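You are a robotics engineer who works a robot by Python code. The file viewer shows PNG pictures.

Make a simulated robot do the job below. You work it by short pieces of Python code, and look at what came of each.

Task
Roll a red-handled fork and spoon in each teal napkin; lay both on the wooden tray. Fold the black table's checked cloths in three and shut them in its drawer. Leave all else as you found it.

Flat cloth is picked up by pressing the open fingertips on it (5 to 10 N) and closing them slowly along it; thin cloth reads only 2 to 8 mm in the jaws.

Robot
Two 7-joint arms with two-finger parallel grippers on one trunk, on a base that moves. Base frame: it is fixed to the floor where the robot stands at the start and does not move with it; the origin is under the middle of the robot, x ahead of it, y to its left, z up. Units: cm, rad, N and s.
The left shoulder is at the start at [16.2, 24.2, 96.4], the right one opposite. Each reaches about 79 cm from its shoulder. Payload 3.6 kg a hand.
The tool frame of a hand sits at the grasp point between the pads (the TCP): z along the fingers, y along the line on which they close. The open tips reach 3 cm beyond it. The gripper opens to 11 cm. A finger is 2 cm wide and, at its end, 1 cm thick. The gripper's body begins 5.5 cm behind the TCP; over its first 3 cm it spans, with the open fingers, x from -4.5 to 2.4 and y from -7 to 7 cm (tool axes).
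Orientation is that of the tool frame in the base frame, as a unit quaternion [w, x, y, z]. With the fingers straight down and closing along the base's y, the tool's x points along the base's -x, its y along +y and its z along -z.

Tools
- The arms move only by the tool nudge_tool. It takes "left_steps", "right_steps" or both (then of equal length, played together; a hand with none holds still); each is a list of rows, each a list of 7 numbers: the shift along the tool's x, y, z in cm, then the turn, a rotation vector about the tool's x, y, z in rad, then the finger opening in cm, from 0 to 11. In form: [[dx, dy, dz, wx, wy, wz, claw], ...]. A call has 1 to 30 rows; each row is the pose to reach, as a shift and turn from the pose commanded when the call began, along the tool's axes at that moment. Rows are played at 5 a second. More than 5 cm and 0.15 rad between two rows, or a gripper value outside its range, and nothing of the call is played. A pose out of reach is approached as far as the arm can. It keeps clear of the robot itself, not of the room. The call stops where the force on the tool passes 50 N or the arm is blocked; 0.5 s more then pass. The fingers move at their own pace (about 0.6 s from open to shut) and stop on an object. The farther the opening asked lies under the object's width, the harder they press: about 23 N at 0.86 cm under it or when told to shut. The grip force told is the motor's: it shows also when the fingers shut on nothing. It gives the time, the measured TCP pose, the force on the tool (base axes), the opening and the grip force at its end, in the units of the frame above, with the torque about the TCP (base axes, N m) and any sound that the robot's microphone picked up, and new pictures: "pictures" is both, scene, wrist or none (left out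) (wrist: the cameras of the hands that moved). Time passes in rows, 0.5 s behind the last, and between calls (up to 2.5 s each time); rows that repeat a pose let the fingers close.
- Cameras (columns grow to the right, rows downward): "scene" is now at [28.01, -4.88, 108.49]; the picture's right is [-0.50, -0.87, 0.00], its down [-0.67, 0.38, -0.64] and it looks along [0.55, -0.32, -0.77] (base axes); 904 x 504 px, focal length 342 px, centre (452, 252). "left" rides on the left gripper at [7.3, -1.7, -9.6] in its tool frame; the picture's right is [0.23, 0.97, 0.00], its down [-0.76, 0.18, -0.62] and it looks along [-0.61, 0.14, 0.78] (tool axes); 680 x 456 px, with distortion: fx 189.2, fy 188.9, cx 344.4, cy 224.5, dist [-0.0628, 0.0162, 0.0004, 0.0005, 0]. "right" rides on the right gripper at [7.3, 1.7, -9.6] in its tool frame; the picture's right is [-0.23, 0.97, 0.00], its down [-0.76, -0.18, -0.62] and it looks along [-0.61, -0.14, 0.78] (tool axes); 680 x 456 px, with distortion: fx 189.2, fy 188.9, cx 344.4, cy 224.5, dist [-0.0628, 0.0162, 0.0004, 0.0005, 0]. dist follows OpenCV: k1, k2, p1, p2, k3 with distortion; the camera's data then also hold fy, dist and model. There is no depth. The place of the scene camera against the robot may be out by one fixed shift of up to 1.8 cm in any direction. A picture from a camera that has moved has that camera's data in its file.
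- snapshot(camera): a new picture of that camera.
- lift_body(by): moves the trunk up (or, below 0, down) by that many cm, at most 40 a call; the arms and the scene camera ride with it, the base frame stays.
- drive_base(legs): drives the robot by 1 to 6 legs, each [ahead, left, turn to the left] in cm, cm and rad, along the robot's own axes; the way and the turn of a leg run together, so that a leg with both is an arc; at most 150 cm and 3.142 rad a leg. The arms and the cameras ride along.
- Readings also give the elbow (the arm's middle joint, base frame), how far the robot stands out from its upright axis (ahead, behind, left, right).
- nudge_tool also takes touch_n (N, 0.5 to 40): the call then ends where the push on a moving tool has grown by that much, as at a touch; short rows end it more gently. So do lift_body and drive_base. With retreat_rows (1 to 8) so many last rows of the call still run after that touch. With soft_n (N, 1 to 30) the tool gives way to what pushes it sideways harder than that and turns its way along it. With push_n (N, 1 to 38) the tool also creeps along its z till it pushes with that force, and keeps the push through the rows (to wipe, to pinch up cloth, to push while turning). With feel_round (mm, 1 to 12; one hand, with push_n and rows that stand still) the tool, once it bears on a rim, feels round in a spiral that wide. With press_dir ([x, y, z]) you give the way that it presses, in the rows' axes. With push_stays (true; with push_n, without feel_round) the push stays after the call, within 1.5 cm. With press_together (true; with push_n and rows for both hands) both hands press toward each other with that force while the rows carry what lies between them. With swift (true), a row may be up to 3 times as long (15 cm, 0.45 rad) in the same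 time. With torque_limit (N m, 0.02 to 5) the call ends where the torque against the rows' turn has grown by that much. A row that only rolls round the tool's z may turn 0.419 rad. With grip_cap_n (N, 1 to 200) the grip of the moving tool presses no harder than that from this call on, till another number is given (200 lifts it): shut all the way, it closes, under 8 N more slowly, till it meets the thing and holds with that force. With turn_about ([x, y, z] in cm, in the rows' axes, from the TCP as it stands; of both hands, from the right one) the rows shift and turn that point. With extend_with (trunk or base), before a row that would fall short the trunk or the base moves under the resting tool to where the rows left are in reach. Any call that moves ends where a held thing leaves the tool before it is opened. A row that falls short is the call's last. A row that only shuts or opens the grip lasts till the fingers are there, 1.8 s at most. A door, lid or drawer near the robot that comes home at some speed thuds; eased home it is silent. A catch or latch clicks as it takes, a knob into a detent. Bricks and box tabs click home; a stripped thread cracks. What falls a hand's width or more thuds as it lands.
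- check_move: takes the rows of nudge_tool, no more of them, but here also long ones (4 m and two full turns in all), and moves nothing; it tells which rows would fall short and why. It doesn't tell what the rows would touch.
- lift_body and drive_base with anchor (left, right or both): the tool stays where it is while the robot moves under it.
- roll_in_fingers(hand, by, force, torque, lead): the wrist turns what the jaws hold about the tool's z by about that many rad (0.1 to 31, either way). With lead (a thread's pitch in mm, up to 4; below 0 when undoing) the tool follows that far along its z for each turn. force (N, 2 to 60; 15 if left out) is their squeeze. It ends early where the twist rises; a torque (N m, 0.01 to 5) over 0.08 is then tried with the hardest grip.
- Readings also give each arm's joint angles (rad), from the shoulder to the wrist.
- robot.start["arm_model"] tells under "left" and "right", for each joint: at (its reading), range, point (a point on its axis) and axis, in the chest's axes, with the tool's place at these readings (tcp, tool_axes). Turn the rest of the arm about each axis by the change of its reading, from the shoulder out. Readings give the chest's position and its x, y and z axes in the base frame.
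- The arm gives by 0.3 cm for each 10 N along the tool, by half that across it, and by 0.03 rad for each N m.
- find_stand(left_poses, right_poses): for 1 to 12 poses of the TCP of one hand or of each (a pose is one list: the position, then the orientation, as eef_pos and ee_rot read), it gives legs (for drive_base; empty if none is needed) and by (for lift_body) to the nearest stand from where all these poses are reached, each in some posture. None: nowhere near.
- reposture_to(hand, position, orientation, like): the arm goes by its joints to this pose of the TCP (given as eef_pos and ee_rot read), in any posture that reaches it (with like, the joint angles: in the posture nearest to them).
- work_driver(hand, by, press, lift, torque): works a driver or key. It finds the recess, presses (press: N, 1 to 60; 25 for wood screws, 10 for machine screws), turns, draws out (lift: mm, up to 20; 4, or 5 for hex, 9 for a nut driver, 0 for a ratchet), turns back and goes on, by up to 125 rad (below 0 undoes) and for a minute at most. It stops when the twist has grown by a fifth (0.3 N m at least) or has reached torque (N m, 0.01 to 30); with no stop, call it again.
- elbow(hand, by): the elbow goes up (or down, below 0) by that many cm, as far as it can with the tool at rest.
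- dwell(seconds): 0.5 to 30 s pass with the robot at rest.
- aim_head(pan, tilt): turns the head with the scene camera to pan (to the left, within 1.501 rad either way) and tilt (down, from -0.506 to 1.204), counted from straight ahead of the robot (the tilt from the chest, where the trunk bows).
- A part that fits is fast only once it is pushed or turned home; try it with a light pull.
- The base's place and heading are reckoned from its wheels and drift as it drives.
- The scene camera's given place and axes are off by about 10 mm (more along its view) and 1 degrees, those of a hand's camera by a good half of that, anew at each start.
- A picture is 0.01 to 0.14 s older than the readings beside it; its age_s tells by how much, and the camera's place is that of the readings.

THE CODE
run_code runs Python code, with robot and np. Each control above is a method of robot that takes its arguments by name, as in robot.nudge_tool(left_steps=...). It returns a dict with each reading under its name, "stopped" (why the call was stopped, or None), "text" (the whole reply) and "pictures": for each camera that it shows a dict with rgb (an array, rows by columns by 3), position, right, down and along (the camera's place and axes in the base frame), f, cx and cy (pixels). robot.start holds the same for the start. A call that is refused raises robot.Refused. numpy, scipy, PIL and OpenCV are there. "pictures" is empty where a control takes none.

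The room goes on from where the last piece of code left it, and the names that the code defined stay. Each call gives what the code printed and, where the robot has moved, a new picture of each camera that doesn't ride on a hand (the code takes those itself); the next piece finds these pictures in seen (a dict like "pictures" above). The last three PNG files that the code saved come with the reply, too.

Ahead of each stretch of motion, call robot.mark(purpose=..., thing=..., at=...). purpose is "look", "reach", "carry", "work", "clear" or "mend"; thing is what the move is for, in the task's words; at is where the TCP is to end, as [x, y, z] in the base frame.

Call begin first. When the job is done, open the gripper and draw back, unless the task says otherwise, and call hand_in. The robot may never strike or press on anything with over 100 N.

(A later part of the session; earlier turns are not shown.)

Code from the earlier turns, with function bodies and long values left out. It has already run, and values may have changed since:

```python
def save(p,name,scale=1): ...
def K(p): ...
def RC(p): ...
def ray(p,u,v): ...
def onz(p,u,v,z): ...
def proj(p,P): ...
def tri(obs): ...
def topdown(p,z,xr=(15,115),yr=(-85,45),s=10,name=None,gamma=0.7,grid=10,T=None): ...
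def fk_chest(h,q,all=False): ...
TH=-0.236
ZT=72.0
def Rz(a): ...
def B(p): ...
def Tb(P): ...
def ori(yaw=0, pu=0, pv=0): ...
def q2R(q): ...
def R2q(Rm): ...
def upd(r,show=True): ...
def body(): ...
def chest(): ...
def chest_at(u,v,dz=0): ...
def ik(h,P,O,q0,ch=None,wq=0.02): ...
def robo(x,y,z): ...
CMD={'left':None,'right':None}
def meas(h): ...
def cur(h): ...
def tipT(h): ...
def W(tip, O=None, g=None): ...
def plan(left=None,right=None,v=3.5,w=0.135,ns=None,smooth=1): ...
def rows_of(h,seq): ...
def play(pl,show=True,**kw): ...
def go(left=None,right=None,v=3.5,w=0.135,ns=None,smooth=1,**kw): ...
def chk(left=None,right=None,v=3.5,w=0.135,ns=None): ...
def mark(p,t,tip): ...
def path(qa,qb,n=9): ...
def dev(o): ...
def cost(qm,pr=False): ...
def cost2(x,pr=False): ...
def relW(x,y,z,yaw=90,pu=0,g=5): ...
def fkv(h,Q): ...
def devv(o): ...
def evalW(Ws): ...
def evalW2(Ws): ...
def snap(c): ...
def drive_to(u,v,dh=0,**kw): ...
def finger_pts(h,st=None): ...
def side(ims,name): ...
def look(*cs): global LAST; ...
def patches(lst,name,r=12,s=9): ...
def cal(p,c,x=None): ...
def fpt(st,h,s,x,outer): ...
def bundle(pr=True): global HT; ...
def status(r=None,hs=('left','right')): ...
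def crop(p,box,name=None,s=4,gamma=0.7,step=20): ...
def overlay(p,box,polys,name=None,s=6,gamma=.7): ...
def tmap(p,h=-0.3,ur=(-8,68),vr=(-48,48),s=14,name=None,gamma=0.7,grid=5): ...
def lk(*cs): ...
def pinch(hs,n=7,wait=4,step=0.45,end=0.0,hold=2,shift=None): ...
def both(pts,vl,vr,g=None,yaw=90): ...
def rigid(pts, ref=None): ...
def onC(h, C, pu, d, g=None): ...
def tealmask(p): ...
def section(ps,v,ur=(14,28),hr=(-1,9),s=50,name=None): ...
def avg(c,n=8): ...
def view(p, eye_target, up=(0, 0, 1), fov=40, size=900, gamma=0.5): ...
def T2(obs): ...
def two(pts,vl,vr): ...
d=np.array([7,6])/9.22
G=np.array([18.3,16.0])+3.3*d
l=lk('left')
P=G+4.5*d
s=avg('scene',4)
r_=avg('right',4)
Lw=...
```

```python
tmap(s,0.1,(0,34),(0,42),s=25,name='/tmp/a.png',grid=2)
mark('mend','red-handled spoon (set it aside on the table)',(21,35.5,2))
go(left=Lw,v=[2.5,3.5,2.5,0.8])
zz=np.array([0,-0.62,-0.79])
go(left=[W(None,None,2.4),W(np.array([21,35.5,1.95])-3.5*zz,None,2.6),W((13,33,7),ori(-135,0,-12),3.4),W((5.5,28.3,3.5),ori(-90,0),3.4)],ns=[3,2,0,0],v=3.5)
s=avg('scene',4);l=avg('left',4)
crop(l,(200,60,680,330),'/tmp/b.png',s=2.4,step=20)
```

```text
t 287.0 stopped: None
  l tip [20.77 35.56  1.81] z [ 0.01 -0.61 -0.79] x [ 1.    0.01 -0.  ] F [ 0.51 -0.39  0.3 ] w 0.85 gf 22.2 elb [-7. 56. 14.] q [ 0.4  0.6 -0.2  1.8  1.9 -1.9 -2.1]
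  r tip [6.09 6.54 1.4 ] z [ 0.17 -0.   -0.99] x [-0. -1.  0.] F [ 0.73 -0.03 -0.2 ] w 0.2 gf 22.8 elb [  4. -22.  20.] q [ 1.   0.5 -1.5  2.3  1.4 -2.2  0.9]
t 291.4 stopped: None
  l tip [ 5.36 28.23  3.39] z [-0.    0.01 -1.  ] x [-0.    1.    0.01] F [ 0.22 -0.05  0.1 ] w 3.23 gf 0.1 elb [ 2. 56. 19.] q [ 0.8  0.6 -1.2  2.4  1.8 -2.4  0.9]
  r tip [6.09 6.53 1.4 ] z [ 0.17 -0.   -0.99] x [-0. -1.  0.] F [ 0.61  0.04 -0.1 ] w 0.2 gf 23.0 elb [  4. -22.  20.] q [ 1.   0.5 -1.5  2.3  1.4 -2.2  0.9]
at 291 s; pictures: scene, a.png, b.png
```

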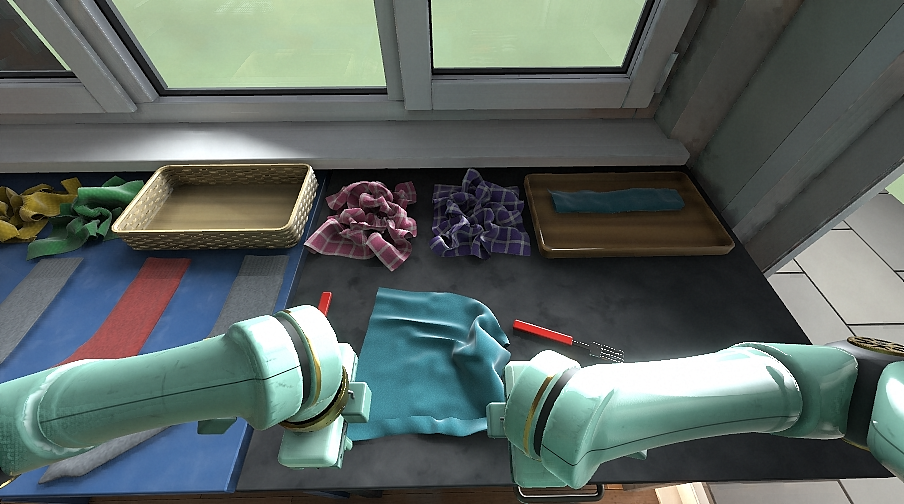

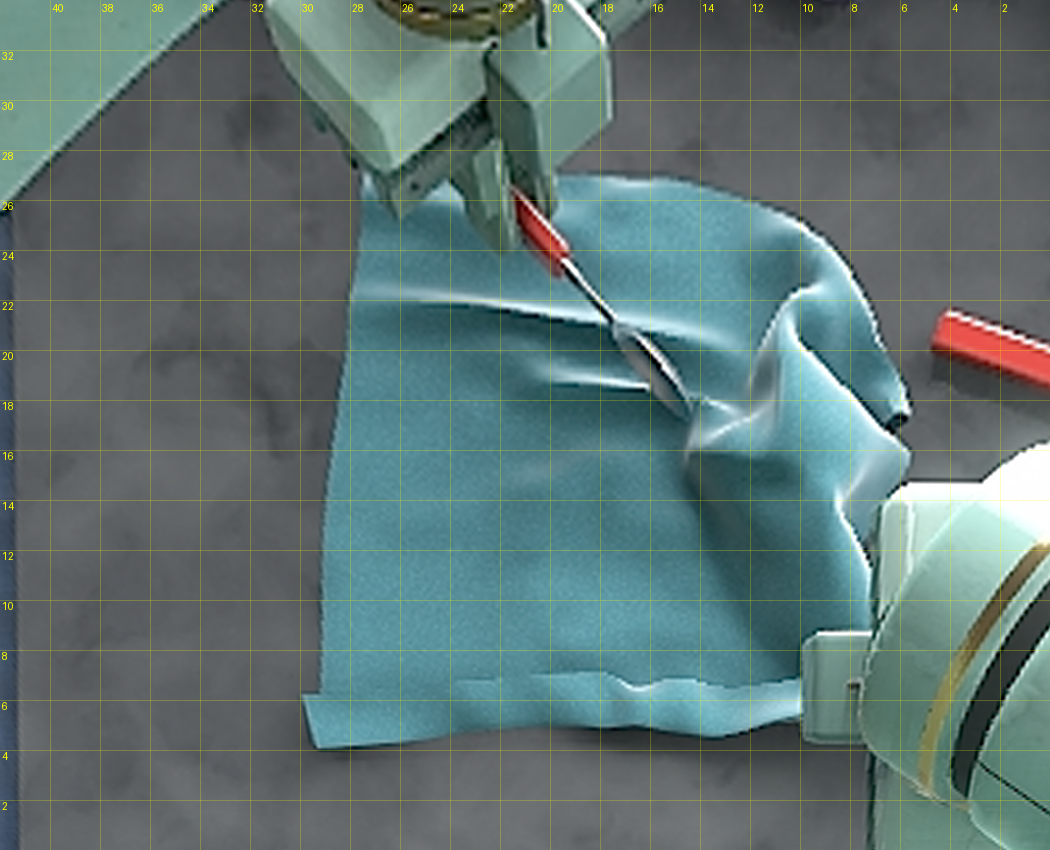

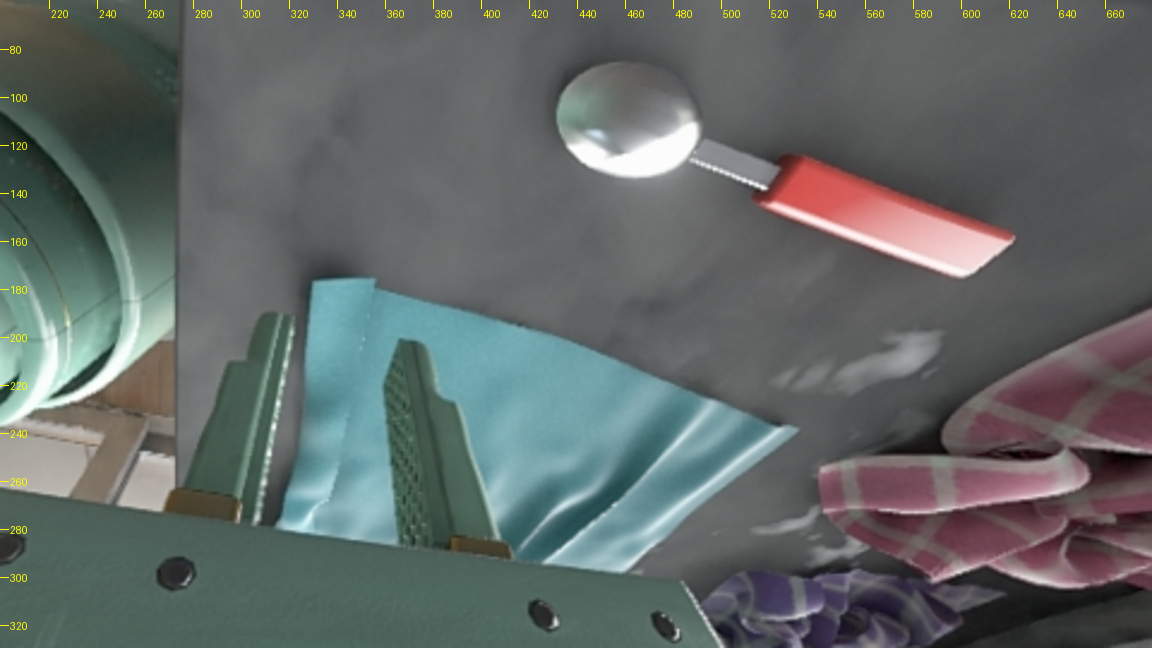

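```python
l=avg('left',8)
crop(l,(300,160,420,300),'/tmp/b.png',s=7,step=10,gamma=0.8)
for px in [(330,177),(355,176),(355,180),(327,230),(347,225),(531,239)]:
    print(px,Tb(onz(l,*px,ZT+0.2)),Tb(onz(l,*px,ZT+0.8)))
print('spoon',Tb(onz(l,432,106,ZT+0.4)),Tb(onz(l,522,134,ZT+0.9)),Tb(onz(l,611,166,ZT+0.9)))
```

```text
(330, 177) [ 4.21 29.    0.2 ] [ 4.2  29.27  0.8 ]
(355, 176) [ 6.31 29.59  0.2 ] [ 6.21 29.83  0.8 ]
(355, 180) [ 6.41 29.22  0.2 ] [ 6.3  29.48  0.8 ]
(327, 230) [ 5.03 23.05  0.2 ] [ 4.98 23.55  0.8 ]
(347, 225) [ 6.93 24.18  0.2 ] [ 6.81 24.64  0.8 ]
(531, 239) [28.53 27.03  0.2 ] [27.57 27.37  0.8 ]
spoon [10.17 36.06  0.4 ] [17.58 36.18  0.9 ] [27.06 35.93  0.9 ]
at 291 s; pictures: b.png
```

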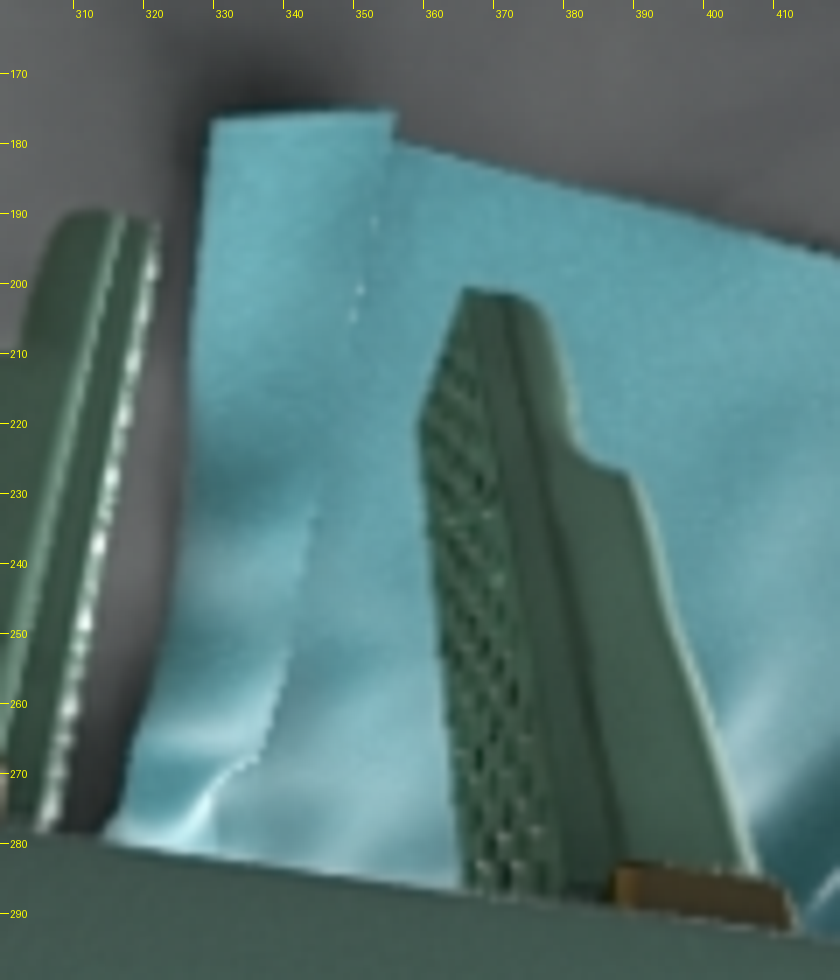

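```python
mark('mend','teal napkin (pinch its near corner)',(6.6,27.8,0.5))
go(left=[W((6.6,27.8,0.85),ori(-90,0),3.4)],v=1.3,show=False)
pinch(['left'],wait=3,step=0.45,n=7.5)
l=lk('left'); crop(l,(280,140,440,290),'/tmp/b.png',s=5,step=10,gamma=0.8)
```

```text
t 296.0 stopped: None
  l tip [ 6.49 27.75  0.45] z [-0.01  0.   -1.  ] x [-0.01  1.    0.  ] F [ 0.81 -1.66  7.1 ] w 0.25 gf 23.3 elb [-0. 55. 17.] q [ 0.7  0.6 -1.2  2.3  1.6 -2.3  0.7]
  r tip [6.07 6.52 1.41] z [ 0.17 -0.   -0.99] x [-0. -1.  0.] F [ 0.49  0.12 -0.1 ] w 0.2 gf 22.4 elb [  4. -22.  20.] q [ 1.   0.5 -1.5  2.4  1.4 -2.2  0.9]
  extra {'left_mean force': [-0.13, -0.39, 6.78], 'right_mean force': [0.6, 0.0, -0.1]}
at 296 s; pictures: scene, b.png
```

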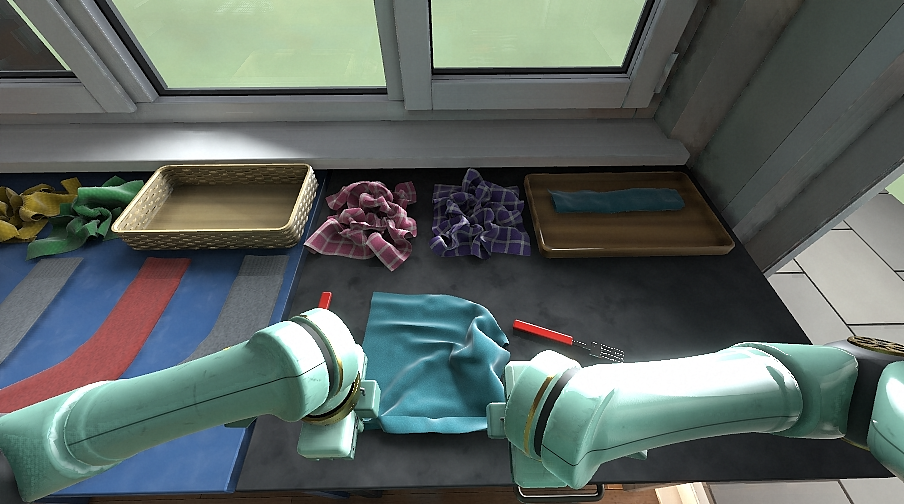

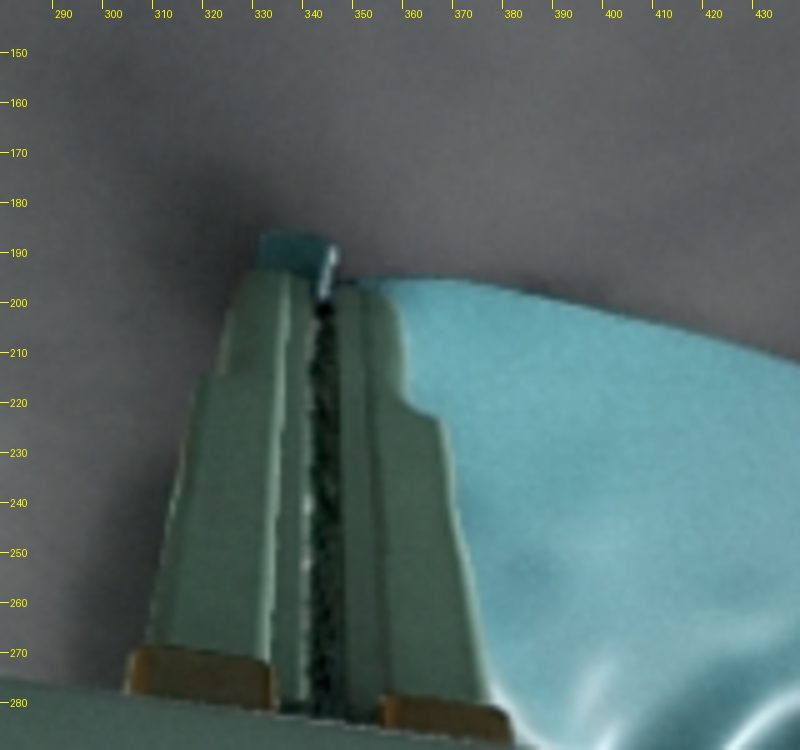

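```python
CMD['left']=None
mark('mend','teal napkin (lay it flat)',(7.5,29.5,1.6))
pts=[(8,5,3),(14,14,8),(23,23,15),(29.5,27,20),(29.5,23.5,20),(24,17,15),(15,8.5,10),(6.8,1.2,8)]
Lw=[W((u+(1.0 if i>4 else 0),29.5,h+(0.45 if i>5 else -0.8)),ori(-90,p)) for i,(u,h,p) in enumerate(pts)]
Rw=[W((u,7.5,h),ori(90,p)) for u,h,p in pts]
go(left=Lw[:4],right=Rw[:4],v=[2,3,3,2.5])
s=avg('scene',2); crop(s,(250,130,650,400),'/tmp/a.png',s=2.5)
```

```text
t 299.7 stopped: None
  l tip [29.4  29.35 26.06] z [ 0.35  0.   -0.94] x [-0.  1.  0.] F [-0.   -0.41 -0.1 ] w 0.23 gf 22.8 elb [12. 54. 35.] q [ 1.5  0.6 -1.1  1.9  2.1 -2.4  0.6]
  r tip [29.78  7.36 26.72] z [ 0.34  0.   -0.94] x [-0. -1. -0.] F [ 0.83  0.4  -0.7 ] w 0.2 gf 22.9 elb [ 14. -18.  37.] q [ 1.6  0.4 -1.1  1.8  2.1 -2.4  0.6]
at 300 s; pictures: scene, a.png
```

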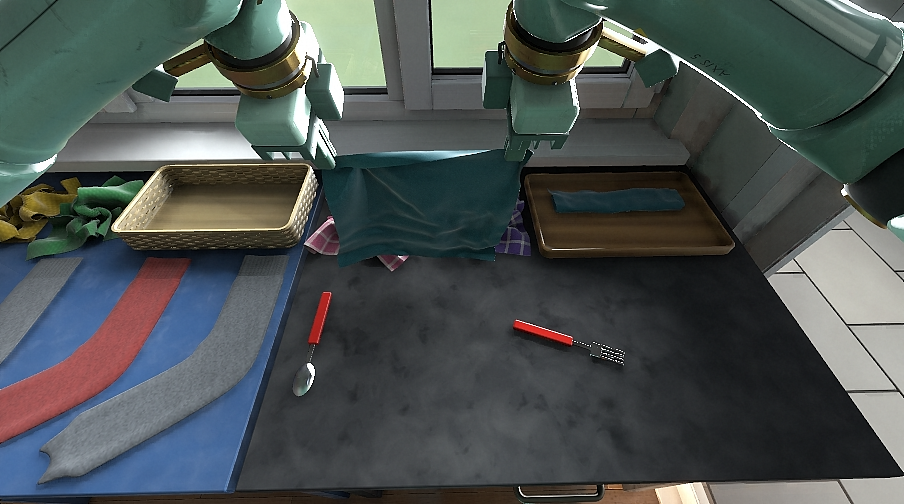

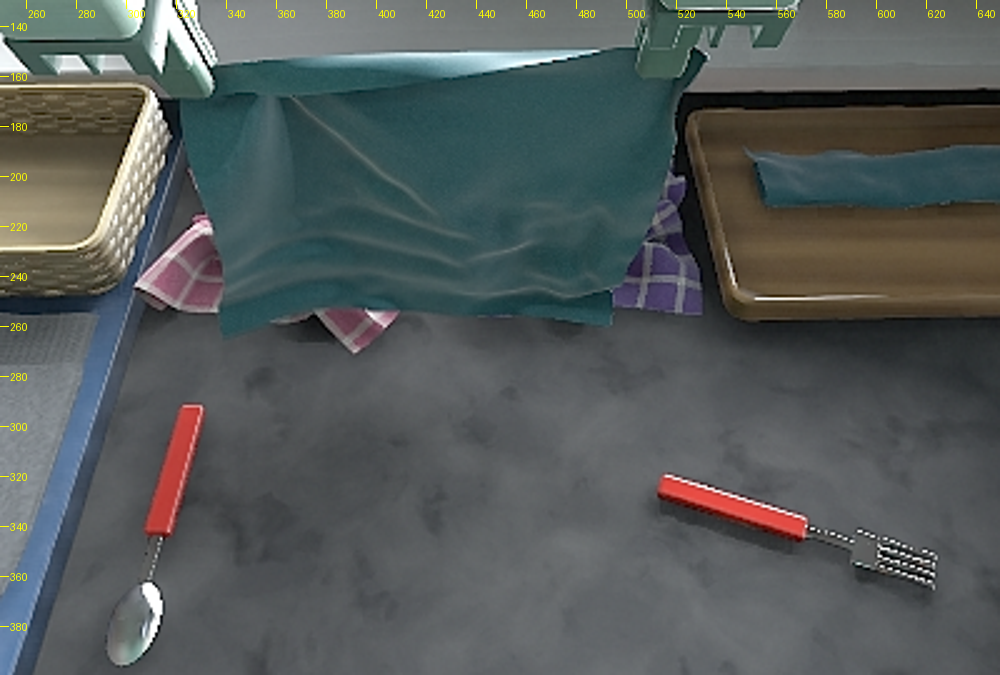

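```python
pts=[(29.5,24.3,20),(23.5,18,15),(14.5,9,10),(6.3,1.0,8)]
Lw=[W((u,29.5,h+(0.45 if i>2 else -0.4)),ori(-90,p)) for i,(u,h,p) in enumerate(pts)]
Rw=[W((u,7.5,h),ori(90,p)) for u,h,p in pts]
go(left=Lw,right=Rw,v=[1.5,2.2,2.4,2.0])
s=avg('scene',4); tmap(s,0.1,(0,34),(-14,42),s=20,name='/tmp/a.png',grid=2)
```

```text
t 305.5 stopped: None
  l tip [ 6.25 29.52  1.26] z [ 0.14  0.   -0.99] x [-0.  1.  0.] F [ 0.05 -0.19  0.3 ] w 0.23 gf 23.0 elb [-0. 58. 19.] q [ 0.8  0.7 -1.3  2.4  1.4 -2.2  0.7]
  r tip [6.38 7.56 0.88] z [ 0.14  0.   -0.99] x [-0. -1. -0.] F [ 0.56  0.24 -0.2 ] w 0.2 gf 22.9 elb [  4. -21.  19.] q [ 1.   0.5 -1.5  2.3  1.5 -2.2  0.9]
at 305 s; pictures: scene, a.png
```

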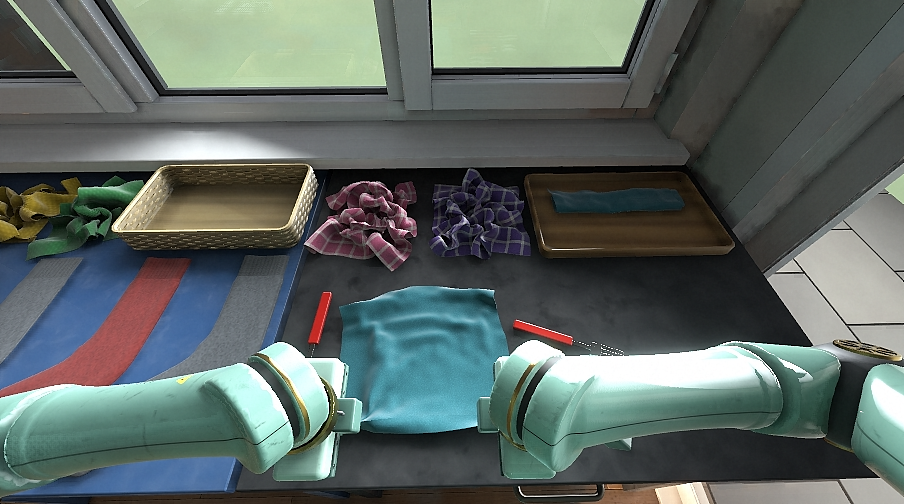

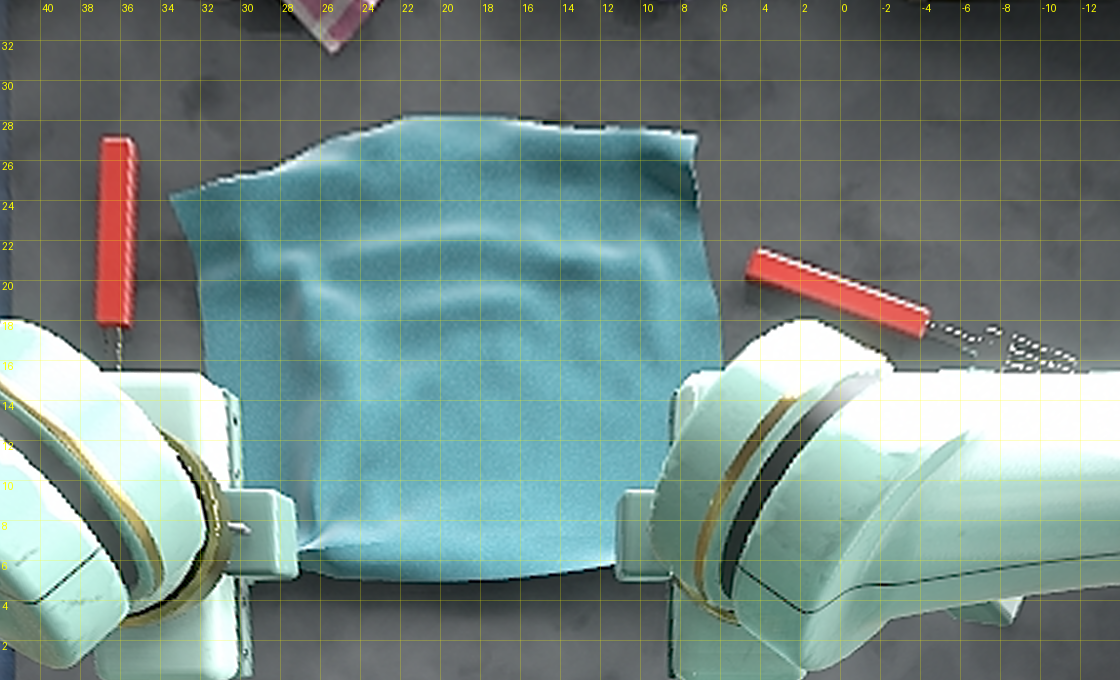

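```python
GF=np.array([18.85,-1.57]); GS=np.array([20.4,36.1])
mark('reach','red-handled fork and spoon',(GF[0],GF[1],0.2))
Lw=[W(None,None,2.6),W((6.8,29.8,5),ori(-95,5),3.2),W((14,33.5,6.5),ori(-140,0),3.8),W((GS[0],GS[1],3.8),ori(-180),3.8)]
Rw=[W(None,None,2.6),W((6.8,7.2,4.6),ori(90,5),3.2),W((14,2,6),ori(78,0),3.8),W((GF[0],GF[1],3.4),ori(70),3.8)]
go(left=Lw,right=Rw,ns=[2,0,0,0],v=3.0,w=0.145)
s=avg('scene',4);l=avg('left',4);r_=avg('right',4)
side([crop(l,(240,60,460,300),s=3,step=20),crop(r_,(240,40,460,280),s=3,step=20)],'/tmp/b.png')
tmap(s,0.1,(0,34),(-14,42),s=20,name='/tmp/a.png',grid=2)
```

```text
t 313.9 stopped: None
  l tip [20.33 36.1   3.65] z [ 0.01  0.   -1.  ] x [ 1.   -0.    0.01] F [ 0.43 -0.51 -0.1 ] w 3.83 gf 0.0 elb [ 2. 58. 21.] q [ 0.9  0.7 -0.9  2.   1.8 -2.3 -1.4]
  r tip [18.88 -1.63  3.11] z [-0.01  0.   -1.  ] x [-0.35 -0.94 -0.  ] F [ 0.17  0.14 -0.1 ] w 3.9 gf 0.1 elb [  4. -27.  24.] q [ 1.1  0.7 -1.2  2.   1.7 -2.1  0.6]
at 314 s; pictures: scene, b.png, a.png
```

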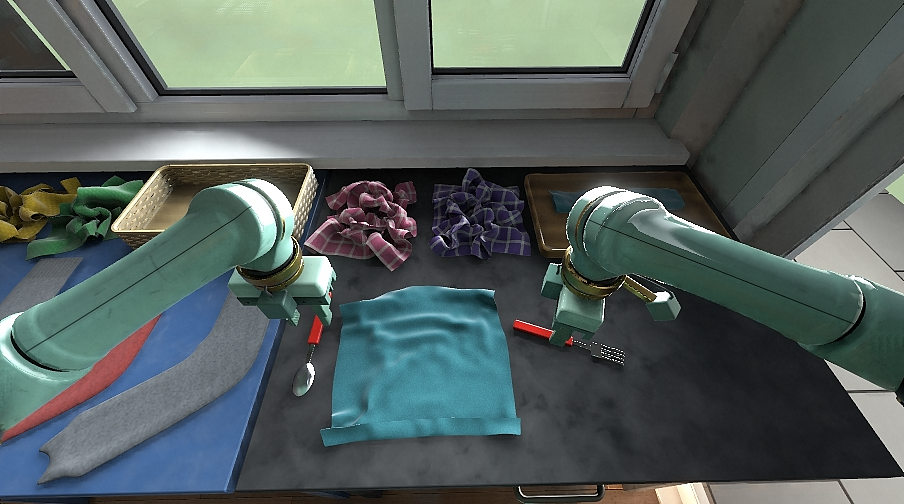

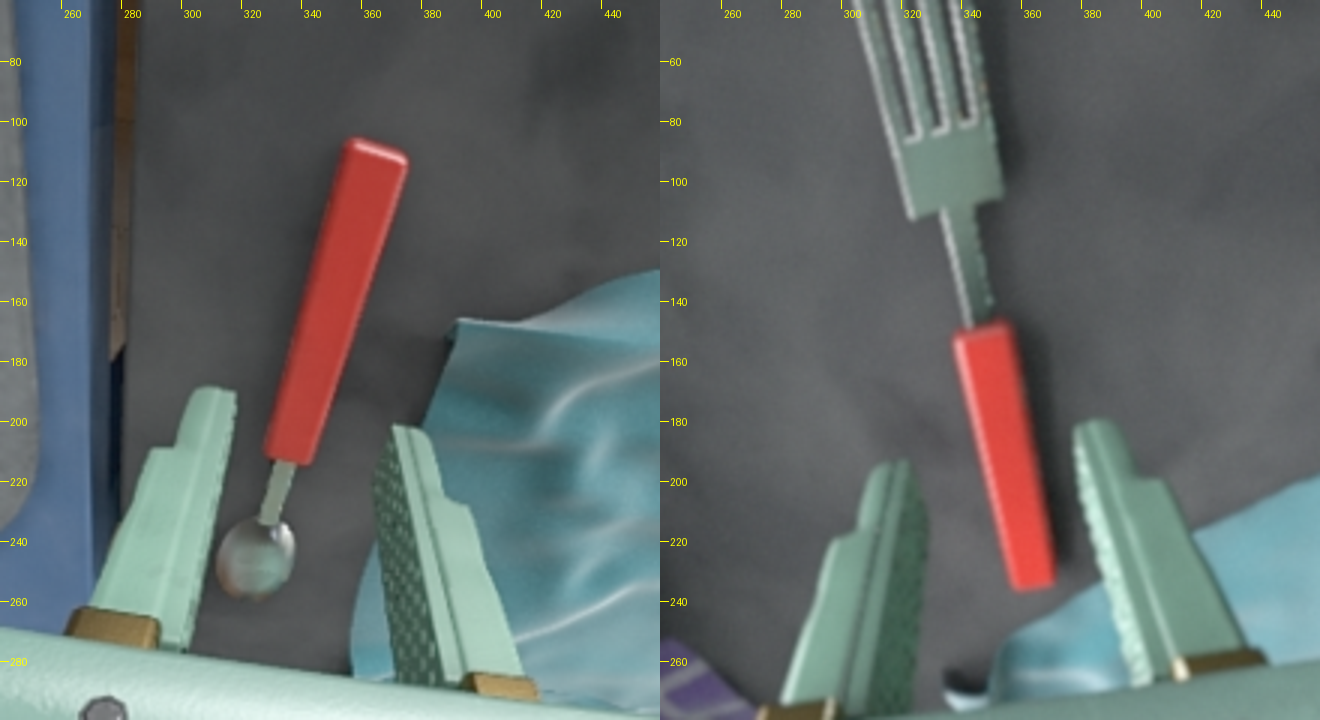

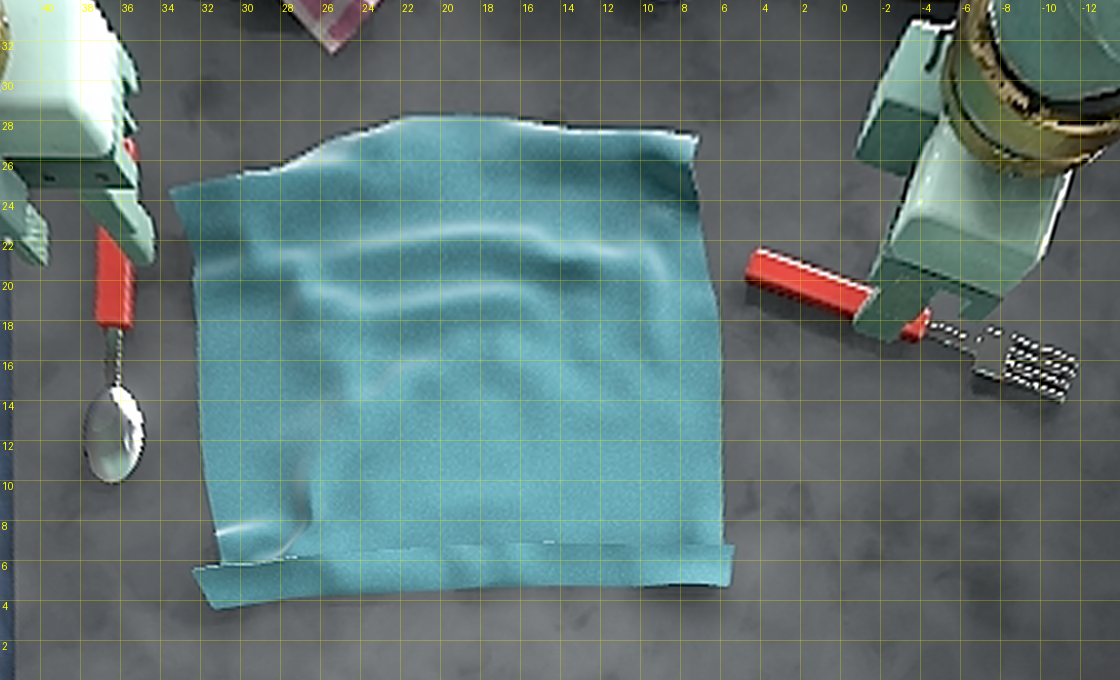

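```python
a1=Tb(onz(l,365,111,ZT+1.0)); b1=Tb(onz(l,336,212,ZT+1.0)); print('spoon',a1,b1)
a2=Tb(onz(r_,364,235,ZT+0.7)); b2=Tb(onz(r_,347,150,ZT+0.7)); print('fork',a2,b2)
dS=(a1-b1)[:2]/np.linalg.norm((a1-b1)[:2]); dF=(a2-b2)[:2]/np.linalg.norm((a2-b2)[:2])
GS=b1[:2]+2.8*dS; GF=b2[:2]+2.8*dF; yS=np.degrees(np.arctan2(-dS[1],-dS[0])); yS=yS-360 if yS>0 else yS; yF=np.degrees(np.arctan2(dF[1],dF[0]))
print(GS,yS,GF,yF)
go(left=[W((GS[0],GS[1],0.75),ori(yS),3.4),W(None,None,0)],right=[W((GF[0],GF[1],0.2),ori(yF),3.4),W(None,None,0)],v=1.3,ns=[0,4],smooth=0)
```

```text
spoon [26.79 35.94  1.  ] [18.06 36.18  1.  ]
fork [20.85  4.04  0.7 ] [17.68 -4.21  0.7 ]
[20.86 36.1 ] -181.5411994682864 [18.69 -1.6 ] 69.01133936199543
t 316.2 stopped: None
  l tip [20.79 36.07  0.59] z [ 0.01  0.   -1.  ] x [ 1.   -0.02  0.01] F [-0.05 -0.22  0.2 ] w 1.6 gf 17.2 elb [ 1. 57. 19.] q [ 0.8  0.6 -0.8  1.9  1.6 -2.2 -1.5]
  r tip [18.77 -1.68 -0.04] z [-0.  0. -1.] x [-0.36 -0.93 -0.  ] F [ 0.34  0.29 -0.1 ] w 1.6 gf 18.2 elb [  3. -26.  22.] q [ 1.   0.7 -1.2  1.9  1.6 -2.   0.5]
  extra {'left_mean force': [-0.08, -0.37, 0.47], 'right_mean force': [0.38, 0.16, -0.06]}
at 316 s; pictures: scene
```

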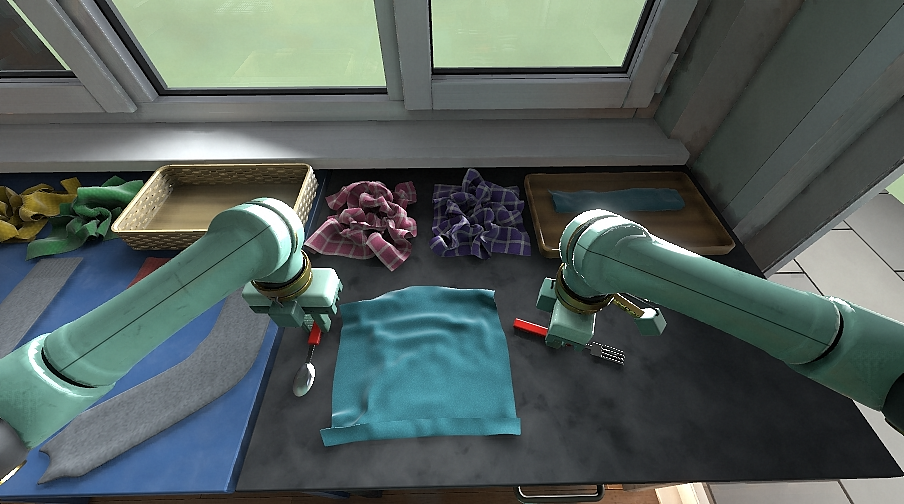

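```python
SU,SV=18.3,21.4
mark('carry','red-handled fork onto the teal napkin',(SU,SV,0.3))
Rw=[W((18.7,-1,3.5),ori(72)),W((SU,12,4),ori(85)),W((SU,SV,2.5),ori(90)),W((SU,SV,0.25),ori(90))]
Lw=[W((20.8,36.5,4),ori(-175)),W((20,40,6),ori(-135)),W((19,42,6),ori(-112)),W((18.5,42,6),ori(-100))]
chk(Lw,Rw)
go(left=Lw,right=Rw,v=[2,3,3,1.0],w=0.145)
r_=avg('right',3); crop(r_,(240,40,460,280),'/tmp/b.png',s=3,step=20)
```

```text
12 rows: every row is in reach
t 319.5 stopped: None
  l tip [18.45 42.    5.89] z [ 0.  0. -1.] x [0.18 0.98 0.  ] F [ 0.05 -0.19  0.4 ] w 1.6 gf 17.3 elb [-1. 64. 25.] q [ 0.9  0.9 -0.9  2.1  1.8 -2.1 -0.1]
  r tip [18.43 21.39  0.04] z [-0.01  0.   -1.  ] x [-0.01 -1.   -0.  ] F [ 0.51  0.02 -0.3 ] w 1.6 gf 18.4 elb [ 9. -6. 21.] q [ 1.1  0.  -1.3  1.5  1.6 -2.1  0.5]
at 319 s; pictures: scene, b.png
```

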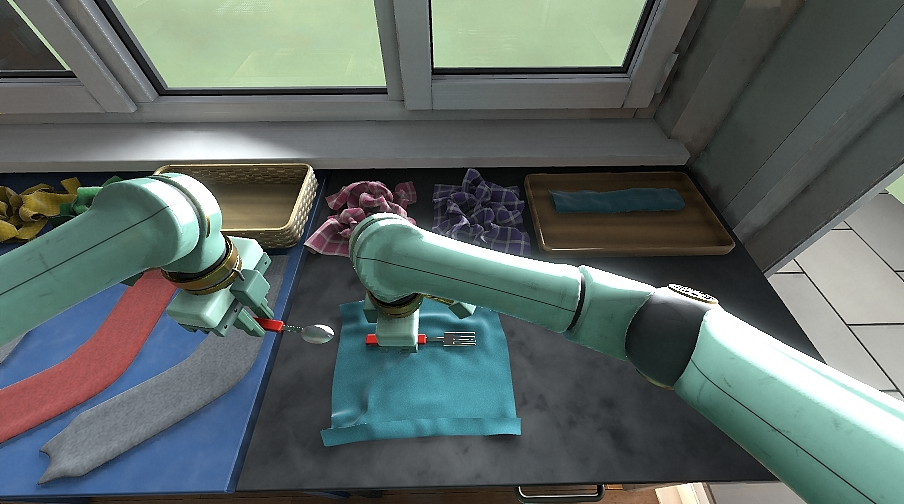

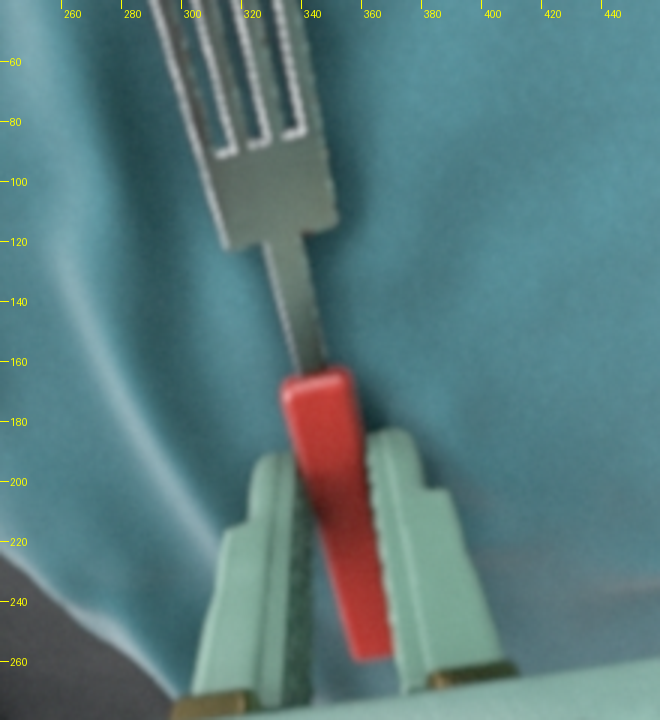

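```python
mark('carry','red-handled spoon onto the fork',(SU,SV,1.7))
Rw=[W(None,None,2.7),W((SU,SV-0.5,3.5),None,3.2),W((22,13,6),ori(90),3.4),W((25,8,5.5),ori(90),3.4),None]
Lw=[None,W((18.5,41,6),ori(-97)),W((SU,33,5.5),ori(-92)),W((SU,25,4.5),ori(-90)),W((SU,SV,3.0),ori(-90))]
go(left=Lw,right=Rw,v=[2,2,3,3,1.8],ns=[2,0,0,0,0])
s=avg('scene',4);l=avg('left',4);r_=avg('right',4)
side([crop(l,(240,60,460,300),s=3,step=20),crop(r_,(220,100,520,300),s=3,step=20)],'/tmp/b.png')
crop(s,(320,260,520,400),'/tmp/a.png',s=5,step=10)
```

```text
t 322.8 stopped: None
  l tip [18.31 21.44  2.74] z [ 0.    0.01 -1.  ] x [0.   1.   0.01] F [ 0.05 -0.19  0.3 ] w 1.6 gf 17.1 elb [ 8. 48. 21.] q [ 1.1  0.4 -1.2  1.8  1.7 -2.2  0.5]
  r tip [25.13  7.95  5.26] z [-0.  0. -1.] x [-0.01 -1.   -0.  ] F [ 0.39  0.09 -0.1 ] w 3.23 gf 0.0 elb [ 10. -17.  24.] q [ 1.2  0.3 -1.2  1.6  1.8 -2.2  0.3]
at 323 s; pictures: scene, b.png, a.png
```

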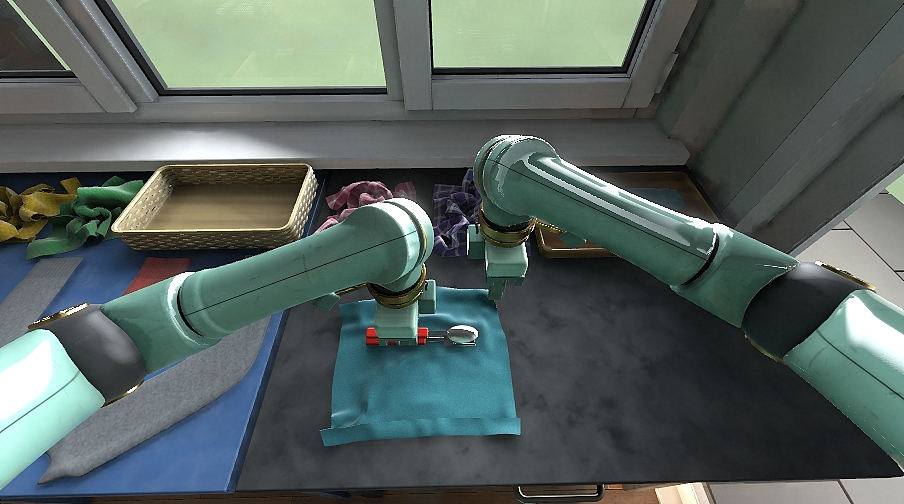

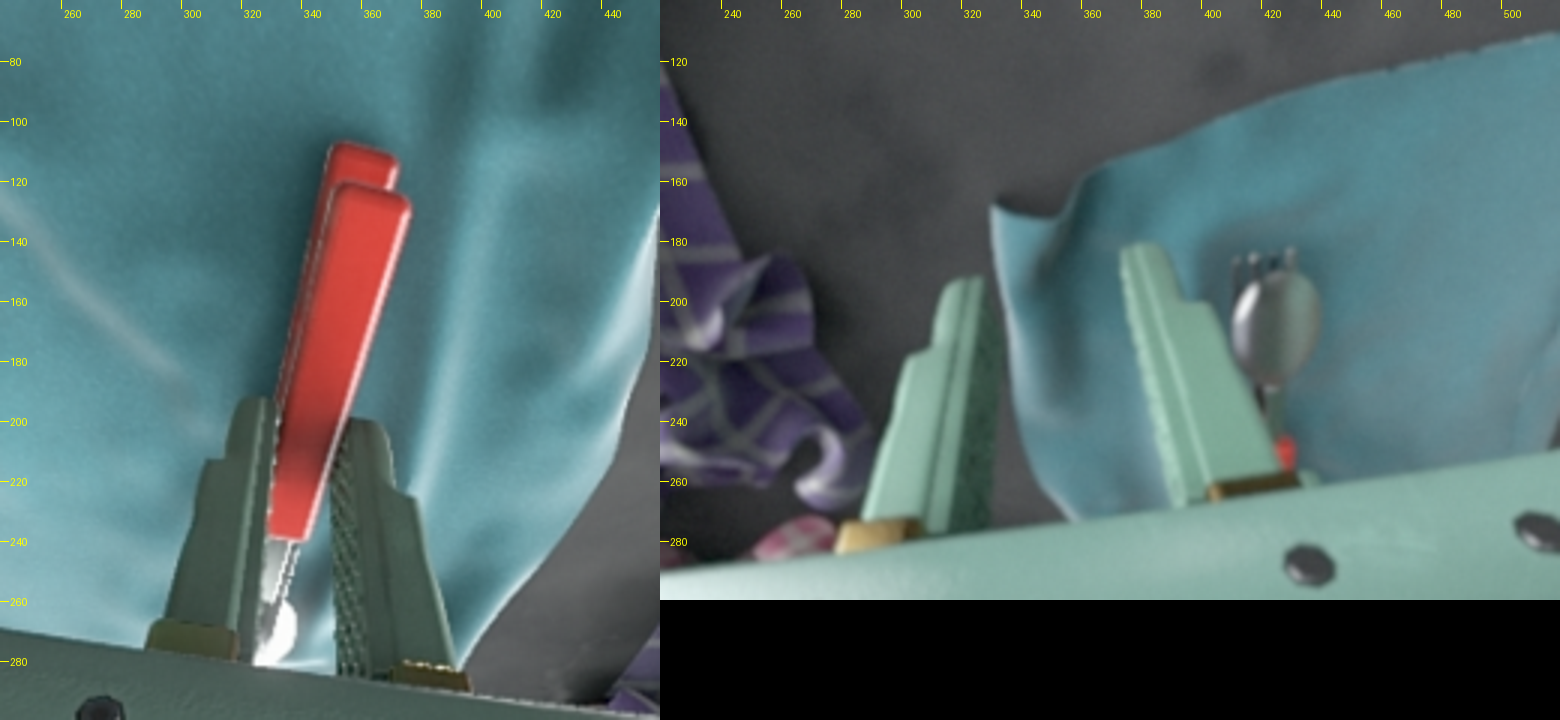

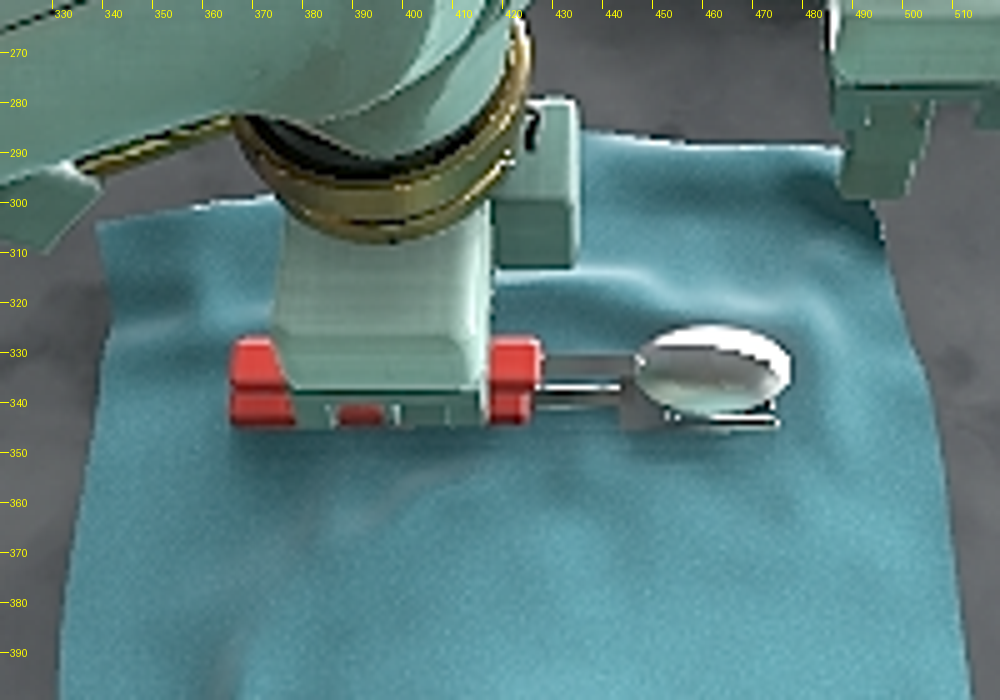

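```python
print('fork end',Tb(onz(l,361,110,ZT+1.25)),'spoon end',Tb(onz(l,364,124,ZT+3.3)),'spoon inner',Tb(onz(l,335,238,ZT+3.3)))
print('scene fork end',Tb(onz(s,366,341,ZT+0.9)),Tb(onz(s,425,341,ZT+0.9)),'spoon',Tb(onz(s,366,332,ZT+2.9)),Tb(onz(s,428,332,ZT+2.9)))
print('tines',Tb(onz(r_,421,184,ZT+0.6)),'bowl',Tb(onz(r_,425,190,ZT+2.6)))
print('far right corner',T2([(r_,330,167),(s,495,290)]))
crop(l,(380,0,680,300),'/tmp/b.png',s=3.3,step=20)
```

```text
fork end [18.17 27.91  1.25] spoon end [18.3  27.45  3.3 ] spoon inner [18.41 18.64  3.3 ]
scene fork end [17.67 27.83  0.9 ] [17.59 18.72  0.9 ] spoon [18.23 27.52  2.9 ] [18.15 18.17  2.9 ]
tines [18.62 10.61  0.6 ] bowl [18.92 10.09  2.6 ]
far right corner (array([26.9,  7. ,  0.5]), [0.05, 0.05])
at 323 s; pictures: b.png
```

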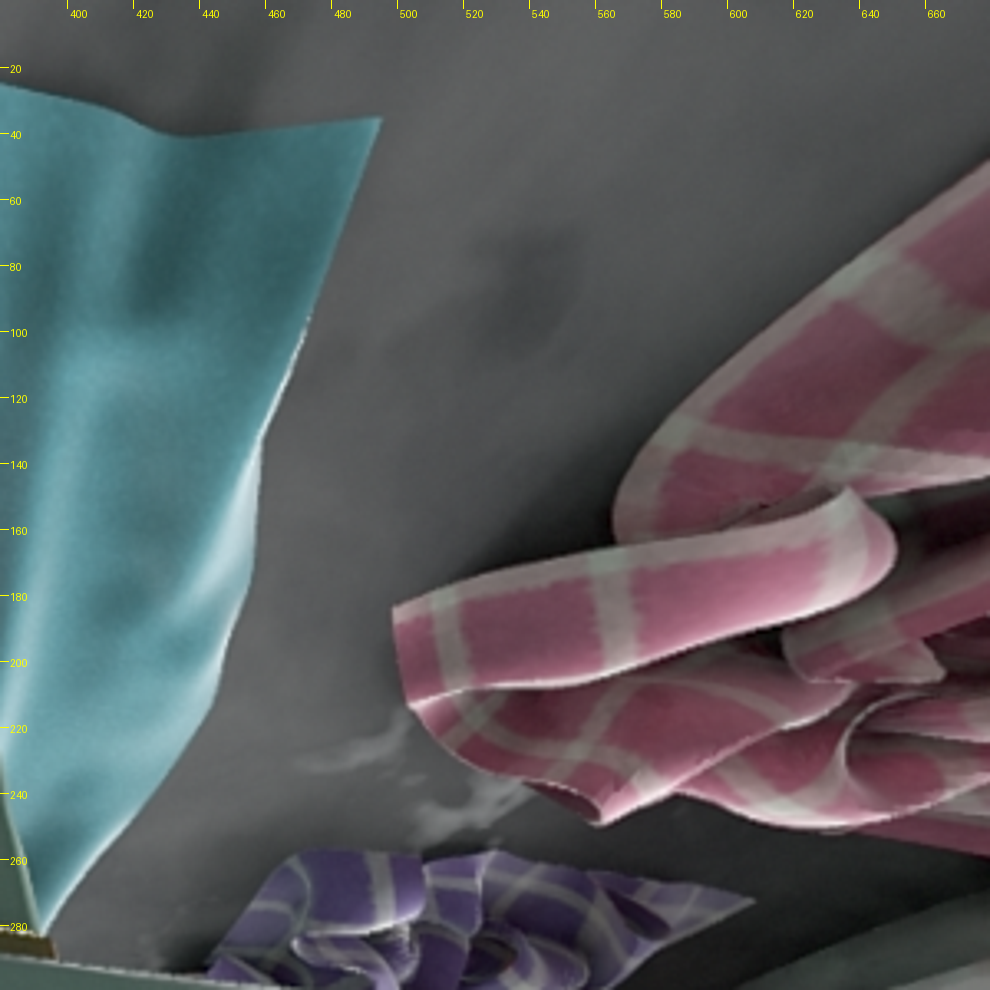

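```python
print('far left corner',T2([(l,495,35),(s,339,304)]))
for a,b in [((470,97),(358,302)),((457,135),(375,299))]: print(T2([(l,*a),(s,*b)]))
go(left=[W((SU-0.2,SV+0.4,2.0)),W((SU-0.2,SV+0.4,1.3))],v=0.35,touch_n=1.5,smooth=0)
l=avg('left',3); s=avg('scene',3)
side([crop(l,(240,60,460,300),s=3,step=20),crop(s,(340,290,500,380),s=5,step=10)],'/tmp/b.png')
```

```text
far left corner (array([23.9, 33. ,  1.7]), [0.11, 0.11])
(array([25. , 30.3,  0.4]), [0.13, 0.13])
(array([26.3, 27.9, -0.9]), [0.11, 0.11])
t 324.6 stopped: stopped in row 6 (left hand): the force on the tool changed by as much as was asked; the commanded pose now lies on the row's line, as far along as the tool got
  l tip [18.11 21.85  1.51] z [ 0.    0.01 -1.  ] x [0.   1.   0.01] F [ 0.19 -0.37  0.3 ] w 1.6 gf 17.3 elb [ 7. 48. 20.] q [ 1.   0.4 -1.2  1.8  1.7 -2.2  0.5]
  r tip [25.11  7.97  5.27] z [-0.  0. -1.] x [-0.01 -1.   -0.  ] F [0.27 0.17 0.  ] w 3.23 gf 0.1 elb [ 10. -17.  24.] q [ 1.2  0.3 -1.2  1.6  1.8 -2.2  0.3]
at 325 s; pictures: scene, b.png
```

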